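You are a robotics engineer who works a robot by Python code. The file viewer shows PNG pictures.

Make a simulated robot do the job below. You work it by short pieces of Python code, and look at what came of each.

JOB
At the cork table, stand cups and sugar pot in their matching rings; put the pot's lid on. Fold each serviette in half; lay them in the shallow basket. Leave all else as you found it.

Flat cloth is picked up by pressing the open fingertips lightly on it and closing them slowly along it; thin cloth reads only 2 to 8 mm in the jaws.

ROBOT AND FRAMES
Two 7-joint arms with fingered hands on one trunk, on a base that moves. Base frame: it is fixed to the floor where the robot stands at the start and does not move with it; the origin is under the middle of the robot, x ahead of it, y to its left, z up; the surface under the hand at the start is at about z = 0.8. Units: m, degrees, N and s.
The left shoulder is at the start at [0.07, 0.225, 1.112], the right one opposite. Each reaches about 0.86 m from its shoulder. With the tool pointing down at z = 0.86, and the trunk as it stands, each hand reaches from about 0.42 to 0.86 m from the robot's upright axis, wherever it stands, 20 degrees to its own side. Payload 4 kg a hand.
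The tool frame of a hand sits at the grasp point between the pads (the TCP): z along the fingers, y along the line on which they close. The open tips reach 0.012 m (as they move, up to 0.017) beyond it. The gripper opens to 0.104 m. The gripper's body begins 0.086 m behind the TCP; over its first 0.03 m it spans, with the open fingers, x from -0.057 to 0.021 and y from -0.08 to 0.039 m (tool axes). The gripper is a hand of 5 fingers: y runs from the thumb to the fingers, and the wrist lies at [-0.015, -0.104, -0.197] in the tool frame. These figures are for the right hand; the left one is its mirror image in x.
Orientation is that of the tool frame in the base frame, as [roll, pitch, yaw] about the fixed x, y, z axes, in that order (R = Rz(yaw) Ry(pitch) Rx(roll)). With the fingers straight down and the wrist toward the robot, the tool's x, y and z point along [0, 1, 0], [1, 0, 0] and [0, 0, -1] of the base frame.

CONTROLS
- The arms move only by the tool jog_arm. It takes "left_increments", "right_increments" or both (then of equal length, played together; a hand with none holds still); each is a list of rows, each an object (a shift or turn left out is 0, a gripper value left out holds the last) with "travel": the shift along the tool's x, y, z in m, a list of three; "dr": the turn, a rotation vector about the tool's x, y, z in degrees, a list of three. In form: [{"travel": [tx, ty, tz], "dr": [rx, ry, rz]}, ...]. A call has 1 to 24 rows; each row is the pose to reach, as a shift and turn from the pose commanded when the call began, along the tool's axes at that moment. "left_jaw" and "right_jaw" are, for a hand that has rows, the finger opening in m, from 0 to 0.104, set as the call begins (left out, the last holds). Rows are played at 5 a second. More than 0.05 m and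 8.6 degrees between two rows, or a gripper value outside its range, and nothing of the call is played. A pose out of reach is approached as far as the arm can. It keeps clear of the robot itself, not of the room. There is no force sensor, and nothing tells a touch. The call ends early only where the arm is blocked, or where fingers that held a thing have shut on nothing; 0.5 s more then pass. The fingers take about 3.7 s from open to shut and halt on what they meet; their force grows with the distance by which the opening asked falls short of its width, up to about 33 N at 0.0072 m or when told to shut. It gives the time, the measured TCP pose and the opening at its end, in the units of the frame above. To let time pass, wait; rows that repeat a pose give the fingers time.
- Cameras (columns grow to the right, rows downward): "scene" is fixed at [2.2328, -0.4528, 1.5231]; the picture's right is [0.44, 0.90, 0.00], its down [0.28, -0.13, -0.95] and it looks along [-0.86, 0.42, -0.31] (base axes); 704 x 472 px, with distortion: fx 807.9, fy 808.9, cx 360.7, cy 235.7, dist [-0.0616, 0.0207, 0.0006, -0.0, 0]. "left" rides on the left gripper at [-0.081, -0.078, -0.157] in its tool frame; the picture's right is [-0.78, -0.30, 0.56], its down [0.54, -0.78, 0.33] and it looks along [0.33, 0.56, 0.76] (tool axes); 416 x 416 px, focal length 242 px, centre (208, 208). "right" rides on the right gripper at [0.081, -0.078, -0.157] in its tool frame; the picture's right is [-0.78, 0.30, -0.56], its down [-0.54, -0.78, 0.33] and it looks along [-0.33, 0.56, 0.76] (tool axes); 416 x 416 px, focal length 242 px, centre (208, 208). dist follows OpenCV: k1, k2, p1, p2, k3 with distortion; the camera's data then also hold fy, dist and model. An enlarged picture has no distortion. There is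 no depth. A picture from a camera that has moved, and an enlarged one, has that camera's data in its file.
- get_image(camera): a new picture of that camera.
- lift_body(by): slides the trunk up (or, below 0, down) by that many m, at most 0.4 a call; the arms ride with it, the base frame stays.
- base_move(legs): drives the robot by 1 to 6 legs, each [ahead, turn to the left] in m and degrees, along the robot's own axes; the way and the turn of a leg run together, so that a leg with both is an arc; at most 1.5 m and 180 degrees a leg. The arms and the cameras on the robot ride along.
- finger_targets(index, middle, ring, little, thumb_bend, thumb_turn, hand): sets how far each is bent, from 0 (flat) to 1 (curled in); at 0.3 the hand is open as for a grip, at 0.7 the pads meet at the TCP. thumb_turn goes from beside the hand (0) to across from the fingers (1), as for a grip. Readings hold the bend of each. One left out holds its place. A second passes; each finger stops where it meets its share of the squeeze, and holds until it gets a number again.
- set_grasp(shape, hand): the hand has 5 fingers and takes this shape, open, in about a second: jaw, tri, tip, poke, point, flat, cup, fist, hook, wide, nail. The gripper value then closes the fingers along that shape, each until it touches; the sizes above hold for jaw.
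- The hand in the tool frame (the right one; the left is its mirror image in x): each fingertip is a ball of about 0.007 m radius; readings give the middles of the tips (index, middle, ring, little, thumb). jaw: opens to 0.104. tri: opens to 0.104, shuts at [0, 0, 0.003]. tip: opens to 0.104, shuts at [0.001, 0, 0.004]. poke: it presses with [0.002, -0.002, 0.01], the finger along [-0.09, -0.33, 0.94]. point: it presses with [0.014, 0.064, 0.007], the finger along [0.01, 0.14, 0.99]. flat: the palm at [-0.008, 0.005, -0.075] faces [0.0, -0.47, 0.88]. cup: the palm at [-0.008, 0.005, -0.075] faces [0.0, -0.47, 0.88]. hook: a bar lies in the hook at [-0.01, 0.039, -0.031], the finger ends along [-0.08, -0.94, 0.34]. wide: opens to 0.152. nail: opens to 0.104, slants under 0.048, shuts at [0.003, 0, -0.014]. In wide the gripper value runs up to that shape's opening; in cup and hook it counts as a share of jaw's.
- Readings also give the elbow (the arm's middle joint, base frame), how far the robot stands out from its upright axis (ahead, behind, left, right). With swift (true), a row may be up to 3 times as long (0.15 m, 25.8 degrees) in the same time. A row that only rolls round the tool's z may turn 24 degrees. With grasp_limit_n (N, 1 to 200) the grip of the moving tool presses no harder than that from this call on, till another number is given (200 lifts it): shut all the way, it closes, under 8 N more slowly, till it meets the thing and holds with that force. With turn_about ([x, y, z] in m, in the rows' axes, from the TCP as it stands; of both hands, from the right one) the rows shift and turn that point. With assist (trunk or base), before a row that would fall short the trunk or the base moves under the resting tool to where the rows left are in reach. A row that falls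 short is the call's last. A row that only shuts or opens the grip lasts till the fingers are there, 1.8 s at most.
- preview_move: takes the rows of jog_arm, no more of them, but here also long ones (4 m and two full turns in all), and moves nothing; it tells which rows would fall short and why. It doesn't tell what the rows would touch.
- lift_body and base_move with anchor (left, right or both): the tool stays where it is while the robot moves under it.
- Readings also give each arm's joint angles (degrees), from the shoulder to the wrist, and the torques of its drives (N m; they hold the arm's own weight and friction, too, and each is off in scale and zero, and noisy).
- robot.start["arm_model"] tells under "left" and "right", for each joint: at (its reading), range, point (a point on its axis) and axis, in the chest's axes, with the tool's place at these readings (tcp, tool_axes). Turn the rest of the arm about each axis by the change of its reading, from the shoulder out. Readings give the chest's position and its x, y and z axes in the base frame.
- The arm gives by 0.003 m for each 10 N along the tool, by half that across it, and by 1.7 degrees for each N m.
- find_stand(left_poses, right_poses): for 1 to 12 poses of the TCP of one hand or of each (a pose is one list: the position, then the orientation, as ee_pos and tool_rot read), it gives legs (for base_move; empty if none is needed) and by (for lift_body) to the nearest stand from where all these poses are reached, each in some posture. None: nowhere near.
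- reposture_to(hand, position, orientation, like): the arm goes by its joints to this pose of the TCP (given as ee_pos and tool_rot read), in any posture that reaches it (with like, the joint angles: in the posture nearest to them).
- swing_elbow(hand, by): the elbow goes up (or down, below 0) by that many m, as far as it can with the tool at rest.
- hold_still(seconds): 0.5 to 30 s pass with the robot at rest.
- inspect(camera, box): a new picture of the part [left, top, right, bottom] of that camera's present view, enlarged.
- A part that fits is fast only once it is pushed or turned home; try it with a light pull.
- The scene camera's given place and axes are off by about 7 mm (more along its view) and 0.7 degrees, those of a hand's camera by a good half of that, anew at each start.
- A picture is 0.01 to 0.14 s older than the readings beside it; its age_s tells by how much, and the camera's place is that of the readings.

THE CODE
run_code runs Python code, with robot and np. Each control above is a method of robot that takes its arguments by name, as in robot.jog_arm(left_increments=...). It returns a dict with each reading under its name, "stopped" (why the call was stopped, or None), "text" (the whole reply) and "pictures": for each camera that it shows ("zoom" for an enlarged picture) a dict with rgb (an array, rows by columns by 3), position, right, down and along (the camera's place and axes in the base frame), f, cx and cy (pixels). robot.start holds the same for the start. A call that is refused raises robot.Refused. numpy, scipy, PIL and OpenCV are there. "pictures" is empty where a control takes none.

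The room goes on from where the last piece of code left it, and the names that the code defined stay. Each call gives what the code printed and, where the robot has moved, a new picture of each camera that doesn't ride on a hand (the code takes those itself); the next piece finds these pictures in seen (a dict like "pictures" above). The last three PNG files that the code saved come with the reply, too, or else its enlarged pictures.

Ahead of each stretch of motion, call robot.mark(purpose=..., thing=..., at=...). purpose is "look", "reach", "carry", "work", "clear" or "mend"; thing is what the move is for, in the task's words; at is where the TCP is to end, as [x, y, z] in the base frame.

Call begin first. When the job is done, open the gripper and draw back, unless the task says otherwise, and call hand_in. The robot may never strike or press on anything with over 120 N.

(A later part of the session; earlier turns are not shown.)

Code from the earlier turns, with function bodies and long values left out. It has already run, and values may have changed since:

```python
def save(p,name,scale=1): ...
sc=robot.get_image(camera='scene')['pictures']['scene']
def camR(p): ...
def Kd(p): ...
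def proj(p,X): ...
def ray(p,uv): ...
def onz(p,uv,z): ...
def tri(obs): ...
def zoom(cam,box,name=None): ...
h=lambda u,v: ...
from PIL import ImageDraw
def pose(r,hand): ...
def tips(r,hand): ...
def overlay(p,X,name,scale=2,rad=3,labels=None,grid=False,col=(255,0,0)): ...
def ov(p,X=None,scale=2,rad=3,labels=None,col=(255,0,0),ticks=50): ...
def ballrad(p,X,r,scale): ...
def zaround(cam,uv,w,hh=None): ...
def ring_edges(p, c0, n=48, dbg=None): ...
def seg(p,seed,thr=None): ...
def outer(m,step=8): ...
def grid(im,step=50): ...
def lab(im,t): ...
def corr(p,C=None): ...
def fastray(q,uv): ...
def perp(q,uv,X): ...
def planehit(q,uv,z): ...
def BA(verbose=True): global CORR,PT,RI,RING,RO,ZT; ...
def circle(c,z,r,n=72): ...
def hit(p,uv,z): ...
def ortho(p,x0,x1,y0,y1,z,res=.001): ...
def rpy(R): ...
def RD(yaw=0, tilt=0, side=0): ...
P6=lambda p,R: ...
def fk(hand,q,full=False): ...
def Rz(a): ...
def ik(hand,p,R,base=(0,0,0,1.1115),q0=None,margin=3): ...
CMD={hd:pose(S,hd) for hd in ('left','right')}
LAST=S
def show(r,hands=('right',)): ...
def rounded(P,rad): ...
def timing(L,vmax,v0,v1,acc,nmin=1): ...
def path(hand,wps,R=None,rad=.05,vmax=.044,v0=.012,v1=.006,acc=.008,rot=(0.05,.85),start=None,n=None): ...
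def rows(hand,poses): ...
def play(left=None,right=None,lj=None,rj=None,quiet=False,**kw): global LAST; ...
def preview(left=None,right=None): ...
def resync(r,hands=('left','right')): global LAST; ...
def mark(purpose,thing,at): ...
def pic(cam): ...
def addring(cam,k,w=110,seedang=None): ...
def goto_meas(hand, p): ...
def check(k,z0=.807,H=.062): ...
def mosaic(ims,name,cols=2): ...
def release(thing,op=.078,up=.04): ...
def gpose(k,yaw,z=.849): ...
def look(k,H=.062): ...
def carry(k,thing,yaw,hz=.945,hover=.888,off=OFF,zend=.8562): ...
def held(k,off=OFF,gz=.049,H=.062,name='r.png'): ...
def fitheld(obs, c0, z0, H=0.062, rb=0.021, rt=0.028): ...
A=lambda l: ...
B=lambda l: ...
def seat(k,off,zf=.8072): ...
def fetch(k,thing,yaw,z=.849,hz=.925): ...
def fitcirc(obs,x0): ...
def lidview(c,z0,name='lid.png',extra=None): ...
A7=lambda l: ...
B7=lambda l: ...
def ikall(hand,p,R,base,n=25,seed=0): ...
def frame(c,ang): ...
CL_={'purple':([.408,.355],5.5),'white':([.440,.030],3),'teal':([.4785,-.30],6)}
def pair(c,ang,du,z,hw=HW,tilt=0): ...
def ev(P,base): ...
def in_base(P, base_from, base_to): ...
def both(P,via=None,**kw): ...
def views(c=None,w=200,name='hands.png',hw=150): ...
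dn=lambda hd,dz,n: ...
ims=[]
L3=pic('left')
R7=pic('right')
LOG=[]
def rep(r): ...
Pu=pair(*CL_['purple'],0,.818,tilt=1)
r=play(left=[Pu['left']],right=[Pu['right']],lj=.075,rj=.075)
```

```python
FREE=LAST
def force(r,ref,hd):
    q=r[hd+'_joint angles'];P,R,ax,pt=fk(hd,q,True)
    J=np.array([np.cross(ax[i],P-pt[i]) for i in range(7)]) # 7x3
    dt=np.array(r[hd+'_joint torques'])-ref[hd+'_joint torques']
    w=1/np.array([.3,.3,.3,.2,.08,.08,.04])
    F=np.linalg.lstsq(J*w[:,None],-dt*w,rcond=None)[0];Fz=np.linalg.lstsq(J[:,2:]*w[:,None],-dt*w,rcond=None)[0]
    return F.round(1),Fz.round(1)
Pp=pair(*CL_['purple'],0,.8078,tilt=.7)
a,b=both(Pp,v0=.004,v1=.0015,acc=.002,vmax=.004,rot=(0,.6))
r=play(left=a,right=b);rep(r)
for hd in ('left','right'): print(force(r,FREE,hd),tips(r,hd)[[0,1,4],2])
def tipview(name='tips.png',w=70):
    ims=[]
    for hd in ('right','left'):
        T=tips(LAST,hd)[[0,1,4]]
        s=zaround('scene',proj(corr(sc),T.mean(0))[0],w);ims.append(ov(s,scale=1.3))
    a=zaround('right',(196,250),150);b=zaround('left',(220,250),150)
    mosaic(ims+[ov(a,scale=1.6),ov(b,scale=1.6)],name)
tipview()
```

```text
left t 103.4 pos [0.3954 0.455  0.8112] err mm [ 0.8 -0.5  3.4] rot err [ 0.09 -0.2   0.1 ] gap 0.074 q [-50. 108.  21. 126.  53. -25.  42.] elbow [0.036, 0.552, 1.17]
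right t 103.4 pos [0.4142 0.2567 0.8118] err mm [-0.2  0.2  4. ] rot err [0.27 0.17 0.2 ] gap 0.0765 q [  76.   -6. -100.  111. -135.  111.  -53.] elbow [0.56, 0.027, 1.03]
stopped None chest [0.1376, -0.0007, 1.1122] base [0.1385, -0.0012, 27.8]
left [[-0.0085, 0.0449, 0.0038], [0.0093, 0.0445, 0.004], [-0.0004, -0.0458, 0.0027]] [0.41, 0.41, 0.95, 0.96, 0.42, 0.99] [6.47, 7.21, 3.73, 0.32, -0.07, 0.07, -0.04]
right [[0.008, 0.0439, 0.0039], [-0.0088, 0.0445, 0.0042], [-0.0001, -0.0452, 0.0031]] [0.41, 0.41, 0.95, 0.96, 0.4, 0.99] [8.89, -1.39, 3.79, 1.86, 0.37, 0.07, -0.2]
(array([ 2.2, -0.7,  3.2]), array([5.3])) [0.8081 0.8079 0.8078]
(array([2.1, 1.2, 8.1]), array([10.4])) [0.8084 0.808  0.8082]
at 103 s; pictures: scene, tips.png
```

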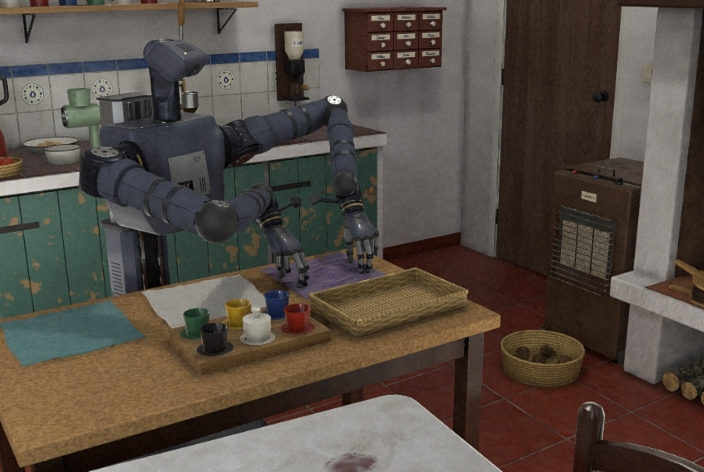

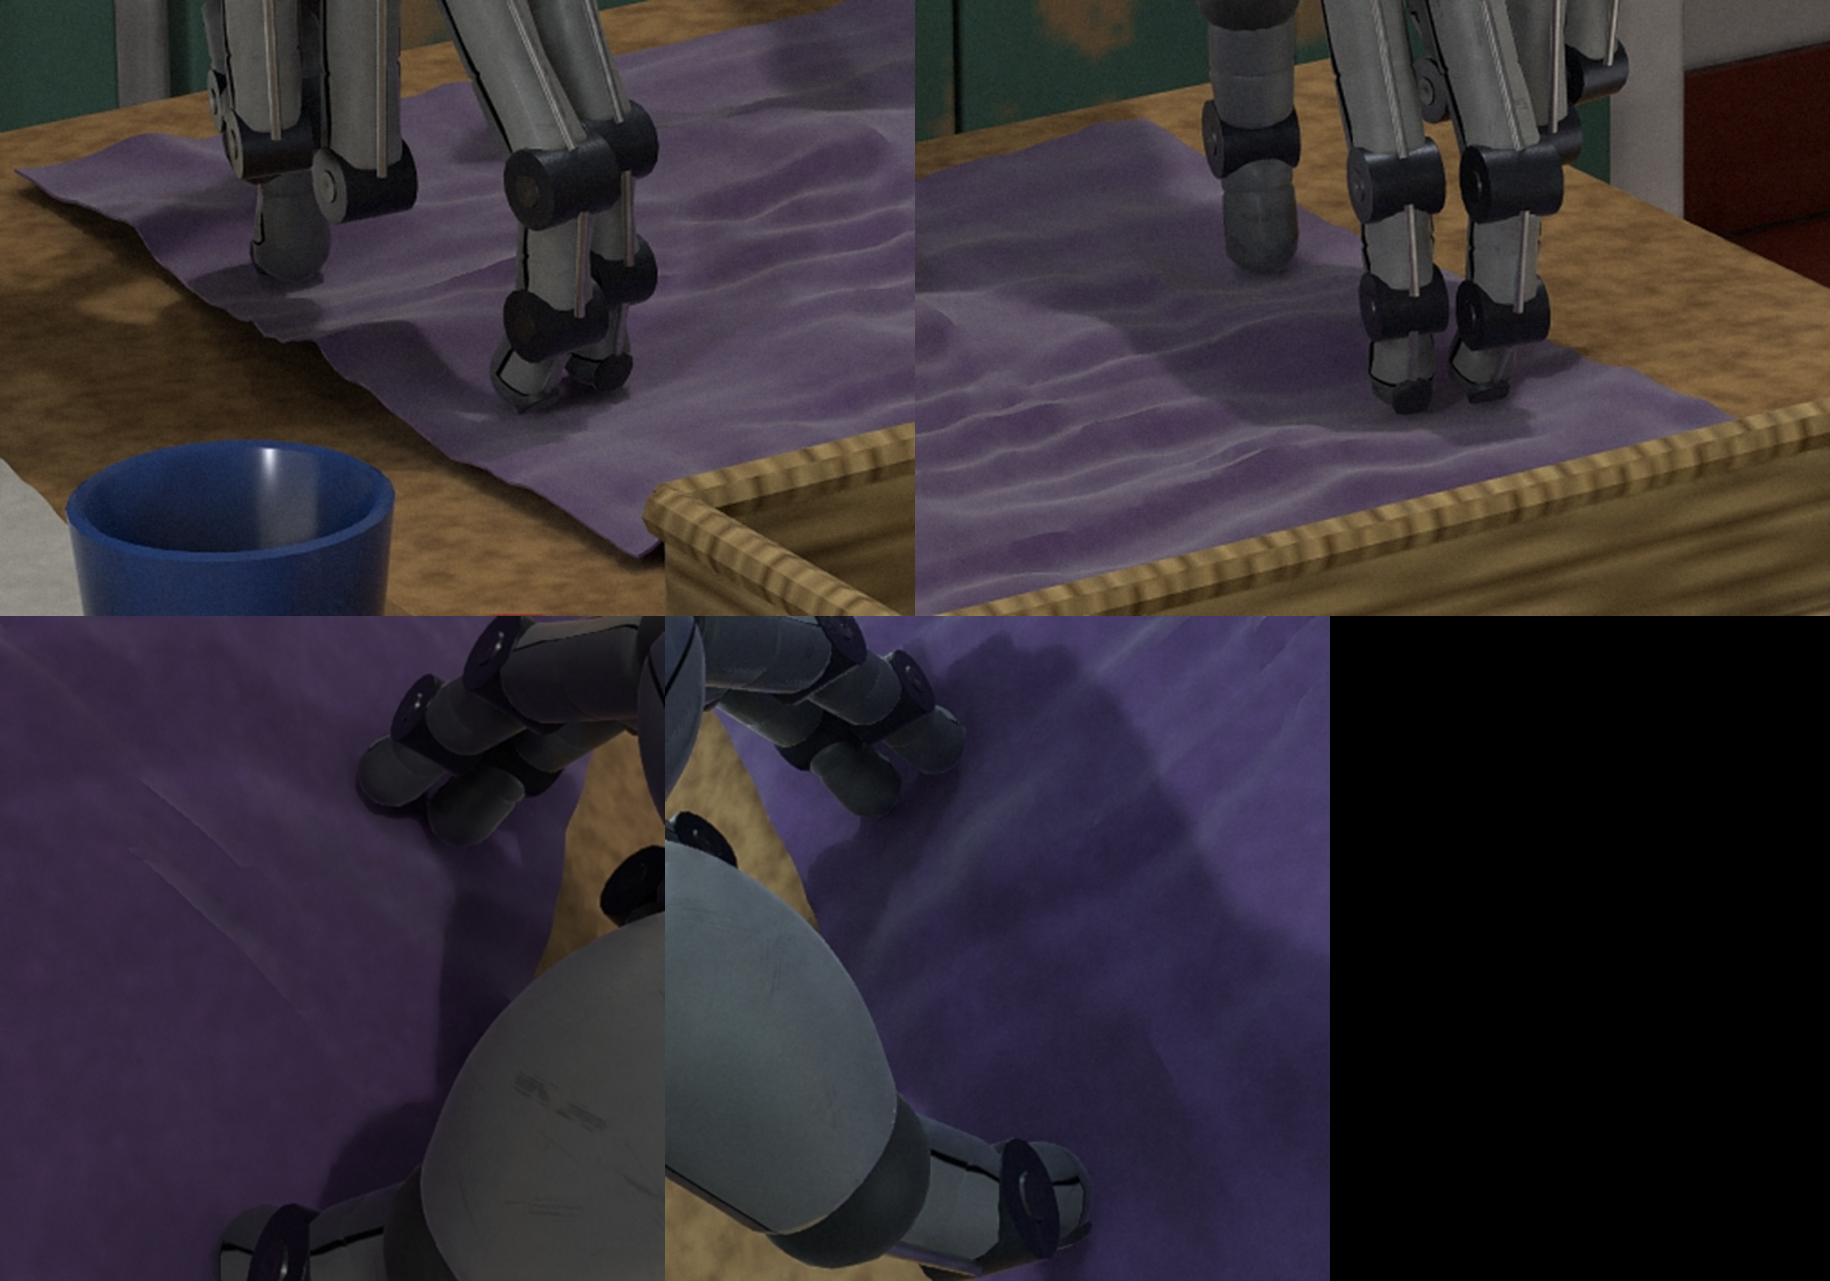

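```python
mark('work','purple serviette',CMD['right'][0])
r=play(left=dn('left',0,1),right=dn('right',0,1),lj=0.042,rj=0.042,grasp_limit_n=25);rep(r)
for hd in ('left','right'): print(force(r,FREE,hd),tips(r,hd)[[0,1,4],2])
tipview()
```

```text
STOP time: 105.2
left_ee_pos: [0.3968, 0.4551, 0.8119]
left_tool_rot: [179.3, -0.1, 87.8]
left_finger_gap: 0.0465
left_shape: tri
left_bend: [0.49, 0.54, 0.95, 0.96, 0.53, 1.0]
left_fingertips: [[-0.0085, 0.034, 0.0046], [0.009, 0.028, 0.0041], [0.0248, -0.0072, -0.0547], [0.036, -0.0081, -0.0621], [0.0006, -0.0307, 0.0029]]
left_joint angles: [-49.8, 109.0, 21.3, 125.6, 54.1, -25.2, 41.3]
left_joint torques: [7.81, 6.35, 4.83, 0.17, -0.17, 0.16, -0.08]
left_elbow: [0.038, 0.552, 1.172]
right_ee_pos: [0.4164, 0.2565, 0.8113]
right_tool_rot: [178.7, -0.4, 103.7]
right_finger_gap: 0.015
right_shape: tri
right_bend: [0.68, 0.65, 1.0, 1.0, 0.65, 1.0]
right_fingertips: [[0.0094, 0.0114, 0.0033], [-0.0092, 0.0145, 0.0032], [-0.0246, -0.006, -0.0646], [-0.0354, -0.0058, -0.069], [0.0003, -0.0089, 0.0024]]
right_joint angles: [76.2, -5.6, -100.6, 110.9, -135.8, 111.5, -52.3]
right_joint torques: [10.79, -1.94, 4.87, 1.33, -0.31, 0.11, -0.03]
right_elbow: [0.56, 0.027, 1.03]
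left joints allow a turn about the tool's z of: [10.0, -120.0]
right joints allow a turn about the tool's z of: [250.0, -100.0]
trunk travel left (down, up): [-0.607, 0.333]
robot x, y, heading: [0.1385, -0.0013, 27.8]
stands out: [0.5, 0.27, 0.61, 0.31]
chest position: [0.1382, -0.0004, 1.1119]
chest axes: [[0.8843, 0.4669, 0.0001], [-0.4669, 0.8843, 0.0003], [0.0, -0.0003, 1.0]]
stopped in row 1 (left hand): the held thing left the tool; the commanded pose is now the measured one
left t 105.2 pos [0.3968 0.4551 0.8119] err mm [ 2.2 -0.4  4.1] rot err [ 0.1 -0.   0.1] gap 0.0465 q [-50. 109.  21. 126.  54. -25.  41.] elbow [0.038, 0.552, 1.172]
right t 105.2 pos [0.4164 0.2565 0.8113] err mm [2.  0.  3.5] rot err [ 0.53 -0.49 -0.  ] gap 0.015 q [  76.   -6. -101.  111. -136.  112.  -52.] elbow [0.56, 0.027, 1.03]
stopped stopped in row 1 (left hand): the held thing left the tool; the commanded pose is now the measured one chest [0.1382, -0.0004, 1.1119] base [0.1385, -0.0013, 27.8]
left [[-0.0085, 0.034, 0.0046], [0.009, 0.028, 0.0041], [0.0006, -0.0307, 0.0029]] [0.49, 0.54, 0.95, 0.96, 0.53, 1.0] [7.81, 6.35, 4.83, 0.17, -0.17, 0.16, -0.08]
right [[0.0094, 0.0114, 0.0033], [-0.0092, 0.0145, 0.0032], [0.0003, -0.0089, 0.0024]] [0.68, 0.65, 1.0, 1.0, 0.65, 1.0] [10.79, -1.94, 4.87, 1.33, -0.31, 0.11, -0.03]
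(array([ 3.1, -2.3, -1.5]), array([2.8])) [0.8077 0.8082 0.8086]
(array([ 0.1, -0.3,  5. ]), array([5.])) [0.8083 0.8084 0.8087]
at 105 s; pictures: scene, tips.png
```

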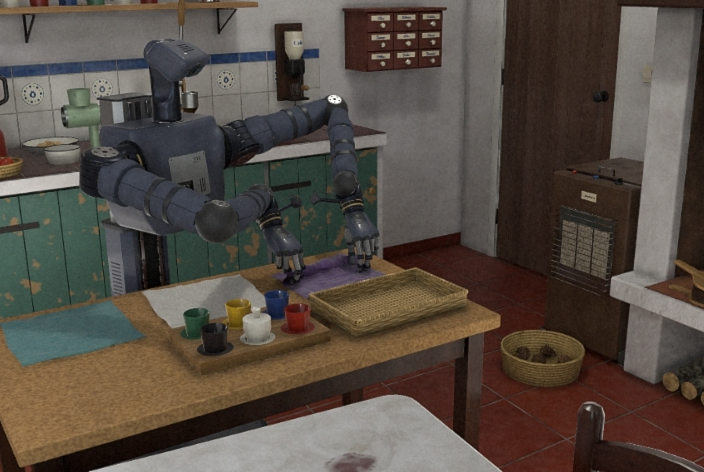

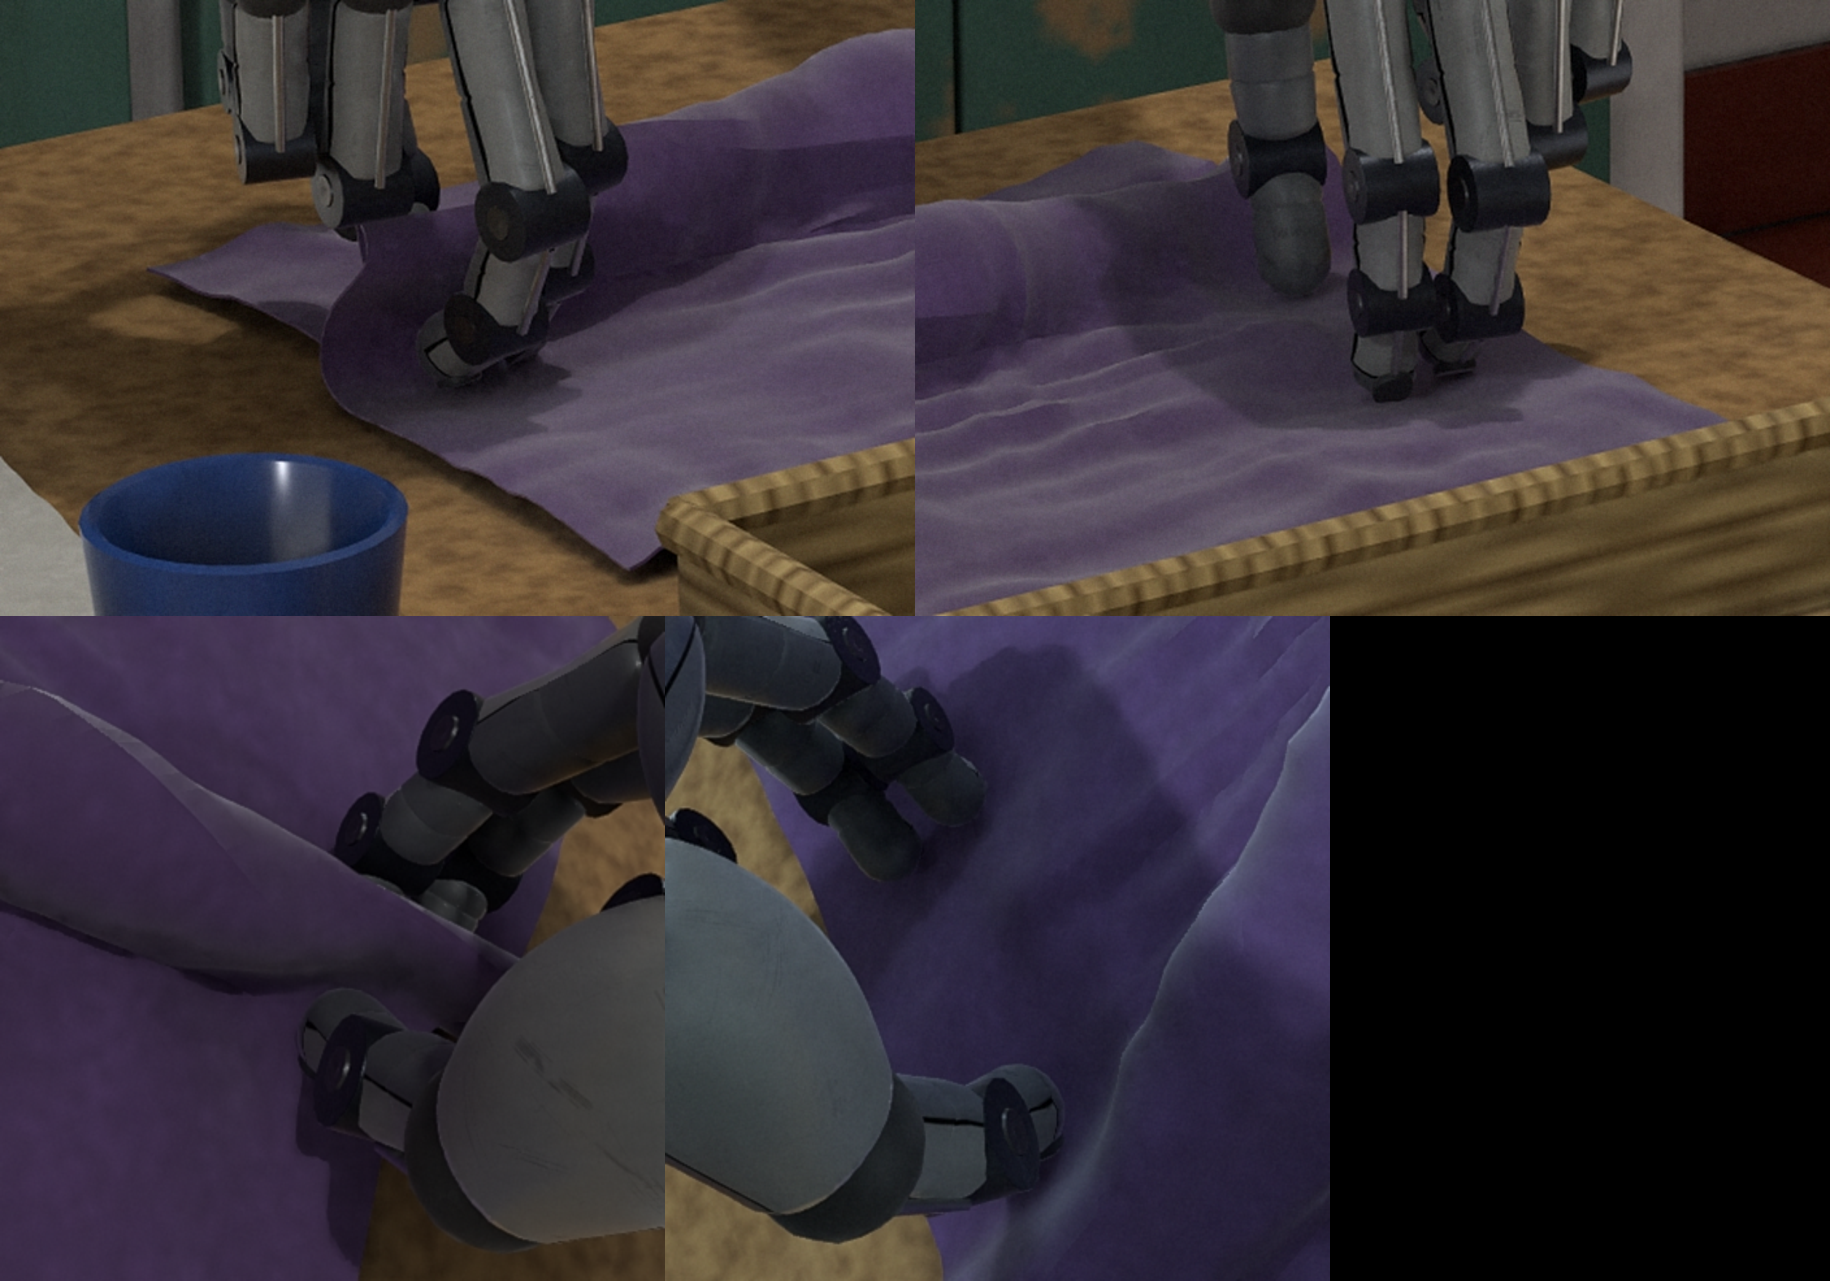

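```python
resync(LAST)
L3=pic('left');R7=pic('right')
s=zaround('scene',proj(corr(sc),[.405,.356,.81])[0],150)
mosaic([ortho(p,.22,.62,.15,.56,.803,.0007) for p in (L3,R7,s)],'ortho.png',3)
mosaic([ov(L3,scale=2),ov(R7,scale=2)],'hands.png')
save(s,'s.png',2)
```

```text
at 105 s; pictures: ortho.png, hands.png, s.png
```

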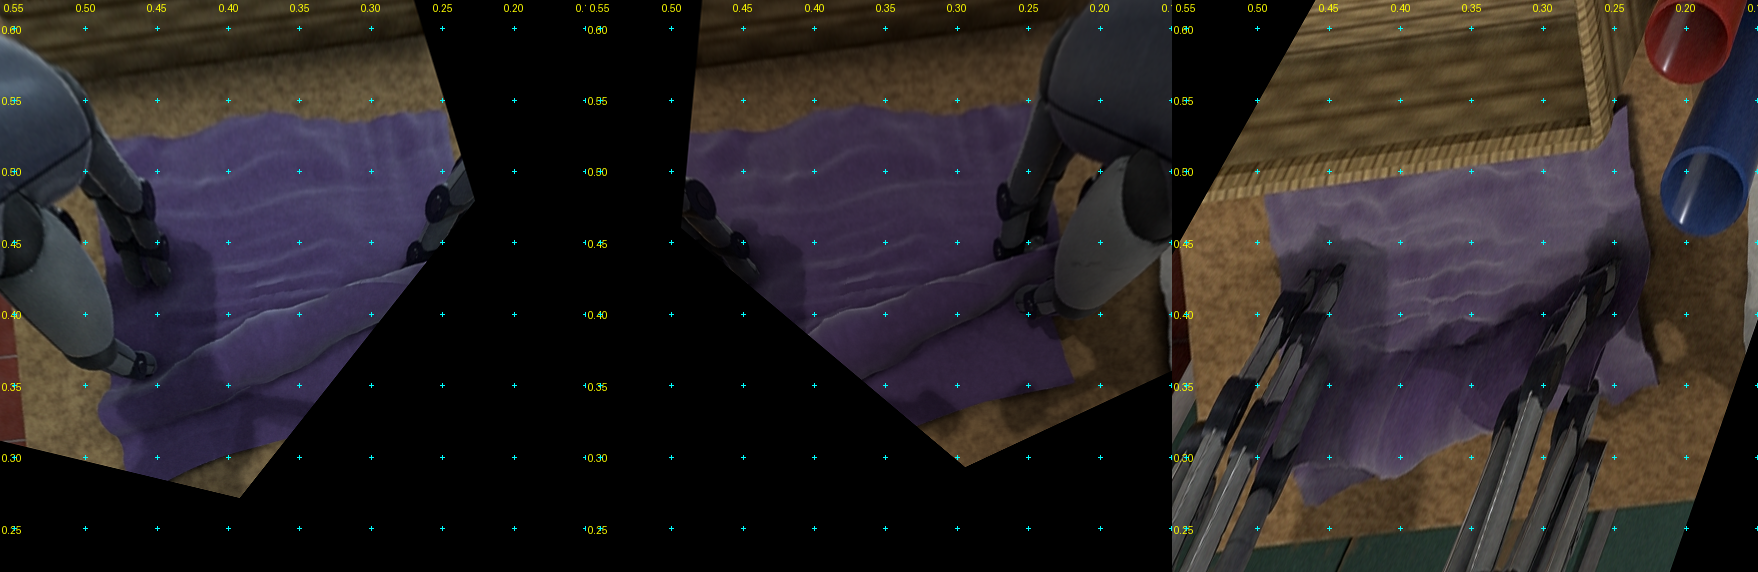

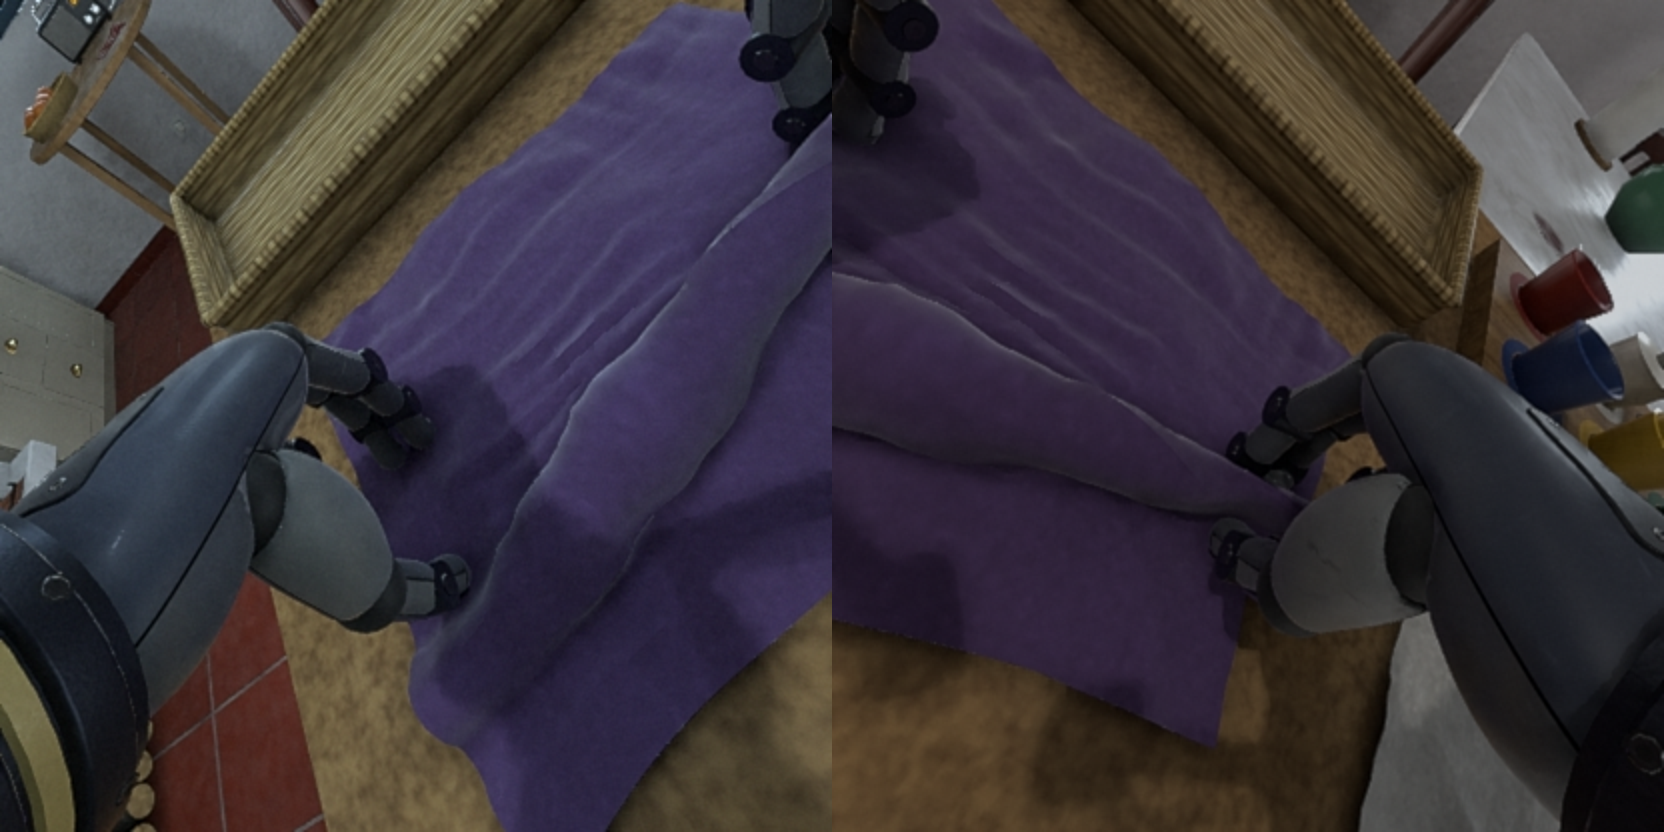

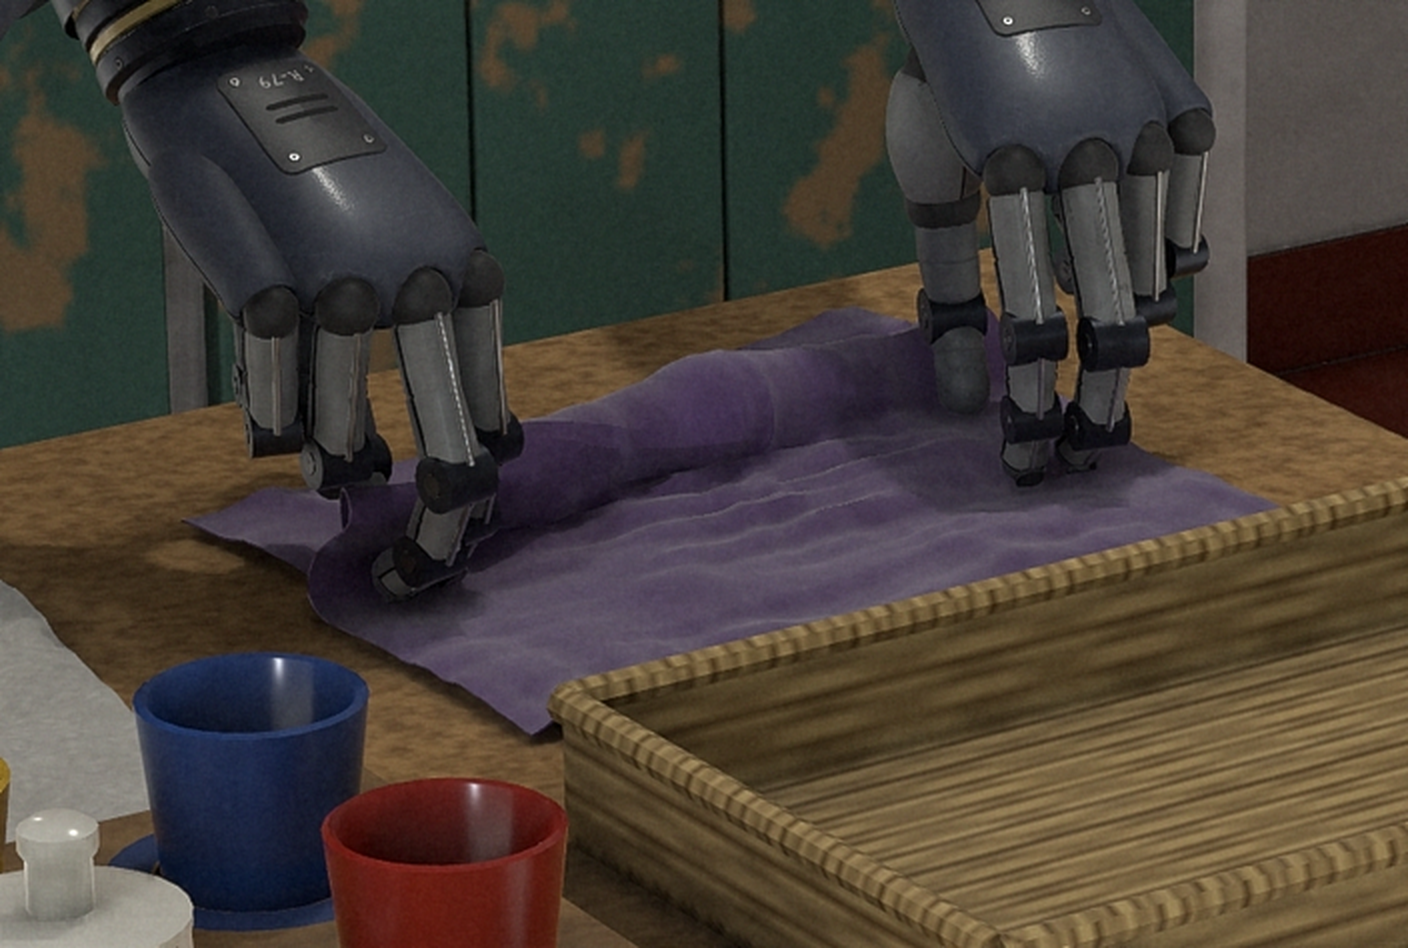

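```python
def play2(**k):
    import io,contextlib
    with contextlib.redirect_stdout(io.StringIO()): r=play(**k)
    show(r,[hd for hd in ('left','right') if k.get(hd)])
    if r['stopped']:
        print('TEXT',r['text'].splitlines()[-1]);resync(r)
    return r
def state(r):
    for hd in ('left','right'): print(hd,'tips tool',np.array(r[hd+'_fingertips'])[[0,1,4]].tolist(),'z',tips(r,hd)[[0,1,4],2],force(r,FREE,hd))
def cloth(c,name='ortho.png',w=150,ext=.19):
    global LP,RP,SP
    LP=pic('left');RP=pic('right');SP=zaround('scene',proj(corr(sc),np.r_[c[:2],.81])[0],w)
    o=[ortho(p,c[0]-ext,c[0]+ext,c[1]-ext,c[1]+ext,.803,.0007) for p in (LP,RP,SP)]
    mosaic(o+[ov(SP,scale=1.7),ov(LP,scale=.85),ov(RP,scale=.85)],name,3)
mark('mend','purple serviette',CMD['right'][0])
Pp=pair(*CL_['purple'],0,.809,tilt=1.2)
r=play2(right=[Pp['right']]*16,rj=.104,grasp_limit_n=200);state(r)
cloth(CL_['purple'][0])
```

```text
right t 109.2 pos [0.4153 0.2572 0.81  ] err mm [0.9 0.7 1. ] rot err [ 0.09 -0.39 -0.1 ] gap 0.1005 q [  76.   -6. -101.  110. -136.  112.  -52.] elbow [0.558, 0.029, 1.03]
stopped None chest [0.138, -0.0004, 1.112] base [0.1385, -0.0012, 27.8]
left tips tool [[-0.0091, 0.0281, 0.0036], [0.009, 0.028, 0.0041], [0.0002, -0.0278, 0.0029]] z [0.8084 0.8079 0.8085] (array([0.3, 0.1, 2.3]), array([2.4]))
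right tips tool [[0.0093, 0.0596, 0.0022], [-0.0078, 0.0578, 0.0044], [-0.0001, -0.062, 0.0016]] z [0.8095 0.8072 0.8067] (array([ 1.6, -1.3,  8. ]), array([9.2]))
scaled
at 109 s; pictures: scene, ortho.png
```

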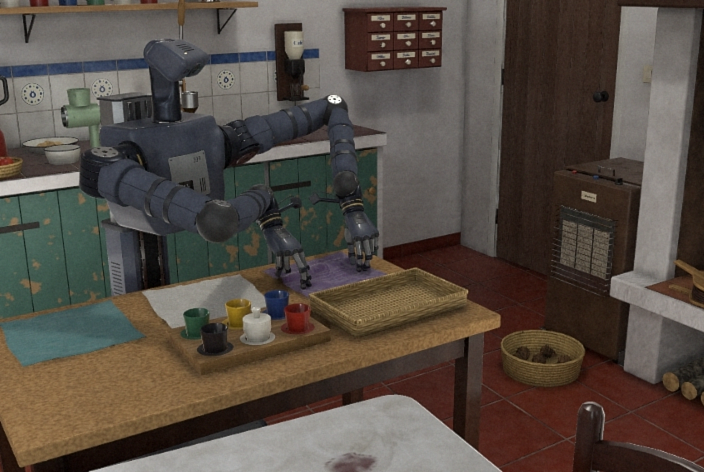

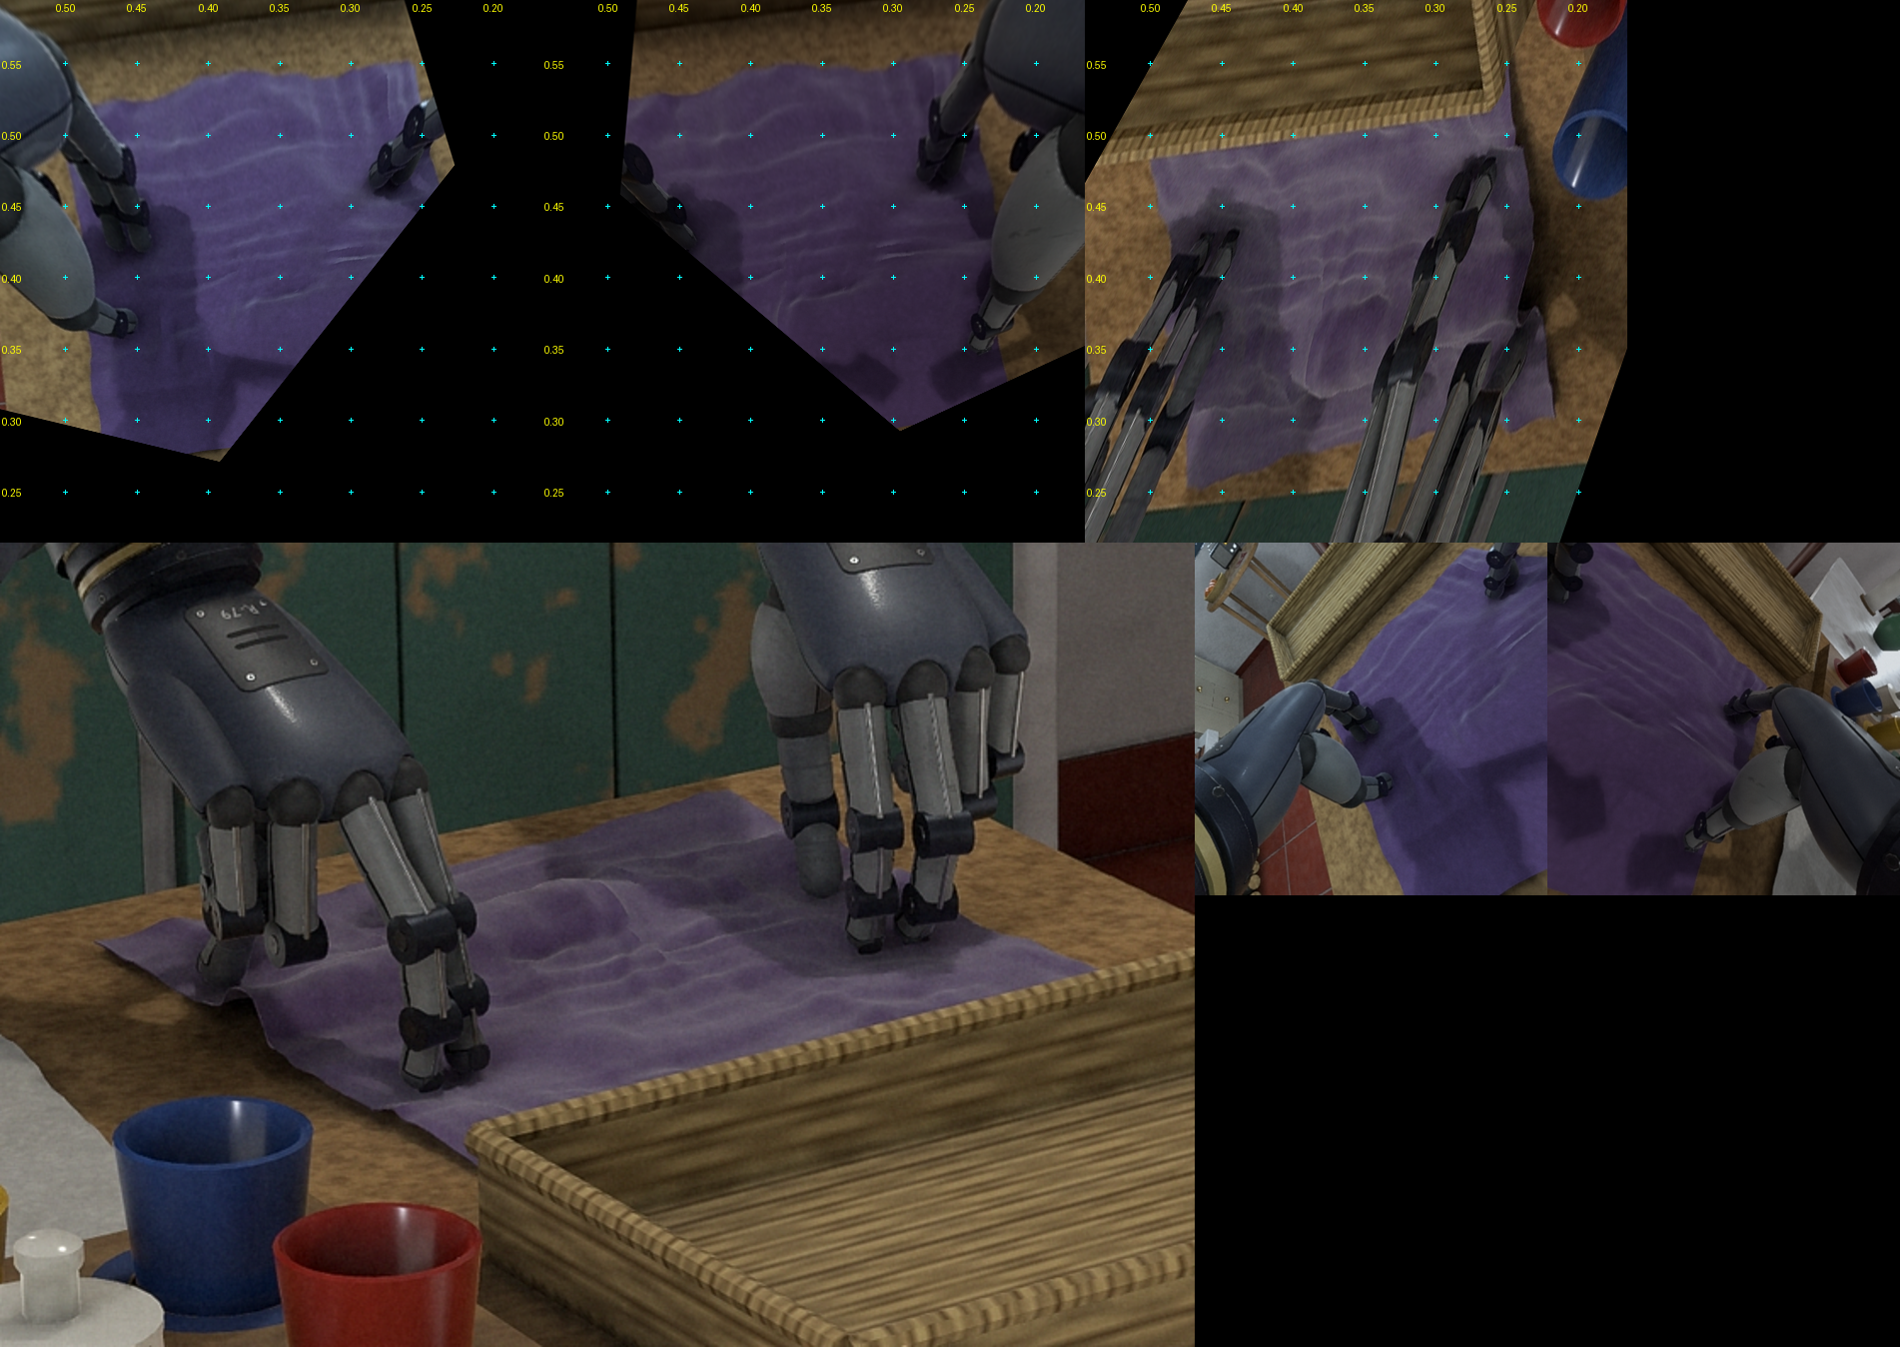

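```python
CL_['purple']=([.408,.361],8)
Pu=pair(*CL_['purple'],0,.822,tilt=1.1)
up={hd:(np.r_[CMD[hd][0][:2],.821],CMD[hd][1]) for hd in CMD}
r=play2(left=[up['left']],right=[up['right']])
r=play2(left=[Pu['left']]*9,right=[Pu['right']]*9,lj=.104,rj=.104,grasp_limit_n=200);FREE=r
Pp=pair(*CL_['purple'],0,.8080,tilt=1.1)
a,b=both(Pp,v0=.005,v1=.002,acc=.002,vmax=.005,rot=(0,.6))
r=play2(left=a,right=b);state(r)
cloth(CL_['purple'][0],'o1.png')
mark('work','purple serviette',CMD['right'][0])
r=play2(left=dn('left',0,6),right=dn('right',0,6),lj=.07,rj=.07);state(r)
cloth(CL_['purple'][0])
```

```text
left t 109.9 pos [0.3954 0.4548 0.8196] err mm [-1.4 -0.3 -1.4] rot err [-0.1  0.   0. ] gap 0.0432 q [-47. 109.  20. 126.  56. -26.  40.] elbow [0.034, 0.55, 1.175]
right t 109.9 pos [0.4135 0.2566 0.8194] err mm [-0.9  0.1 -1.6] rot err [-0.05  0.19  0.  ] gap 0.0948 q [  77.   -6. -100.  111. -134.  112.  -52.] elbow [0.56, 0.03, 1.034]
stopped None chest [0.1379, -0.0002, 1.1119] base [0.1385, -0.0013, 27.8]
left t 111.9 pos [0.393  0.4603 0.8205] err mm [-1.1  0.3 -1.5] rot err [-0.2  0.  -0. ] gap 0.0965 q [-46. 107.  20. 127.  55. -27.  41.] elbow [0.024, 0.55, 1.168]
right t 111.9 pos [0.4217 0.2626 0.8207] err mm [-0.2  0.6 -1.3] rot err [-0.12  0.07 -0.  ] gap 0.101 q [  78.   -5. -100.  111. -135.  110.  -55.] elbow [0.565, 0.026, 1.041]
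stopped None chest [0.1381, 0.0001, 1.112] base [0.1385, -0.0013, 27.8]
left t 113.2 pos [0.3934 0.4599 0.8097] err mm [-0.7 -0.1  1.7] rot err [-0.1 -0.3  0. ] gap 0.096 q [-51. 107.  22. 126.  51. -26.  44.] elbow [0.03, 0.552, 1.164]
right t 113.2 pos [0.4212 0.2629 0.8101] err mm [-0.7  0.9  2.1] rot err [-0.  0. -0.] gap 0.1008 q [  74.   -5.  -99.  110. -139.  111.  -58.] elbow [0.561, 0.021, 1.019]
stopped None chest [0.1373, -0.0008, 1.1126] base [0.1385, -0.0013, 27.8]
left tips tool [[-0.009, 0.0588, 0.0031], [0.0088, 0.0588, 0.0044], [0.0015, -0.0602, 0.0015]] z [0.8081 0.8067 0.8067] (array([ 3.6, -1. ,  1.2]), array([4.7]))
right tips tool [[0.0093, 0.0596, 0.0022], [-0.0089, 0.0578, 0.0031], [0.0001, -0.0594, 0.0019]] z [0.809  0.8081 0.8071] (array([ 2.3, -0.4,  6.9]), array([8.9]))
scaled
left t 114.9 pos [0.3973 0.4581 0.8118] err mm [ 3.2 -1.9  3.8] rot err [-0.1  0.1 -0.1] gap 0.0737 q [-50. 108.  22. 126.  52. -26.  44.] elbow [0.034, 0.552, 1.167]
right t 114.9 pos [0.4231 0.264  0.8121] err mm [1.2 2.  4.1] rot err [ 0.01  0.32 -0.2 ] gap 0.074 q [  74.   -5.  -98.  110. -139.  111.  -58.] elbow [0.561, 0.021, 1.02]
stopped stopped in row 3 (left hand): the held thing left the tool; the commanded pose is now the measured one chest [0.139, -0.0005, 1.1123] base [0.1387, -0.0011, 27.8]
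TEXT stopped in row 3 (left hand): the held thing left the tool; the commanded pose is now the measured one
left tips tool [[-0.0087, 0.0455, 0.0041], [0.0077, 0.0432, 0.0033], [0.0008, -0.0444, 0.0028]] z [0.8085 0.8092 0.8082] (array([ 2.5, -1.3,  3.9]), array([6.9]))
right tips tool [[0.0084, 0.048, 0.0031], [-0.0089, 0.0429, 0.0041], [0.0002, -0.0429, 0.0025]] z [0.8097 0.8086 0.809 ] (array([ 5. , -1. ,  5.8]), array([10.1]))
scaled
at 115 s; pictures: scene, o1.png, ortho.png
```

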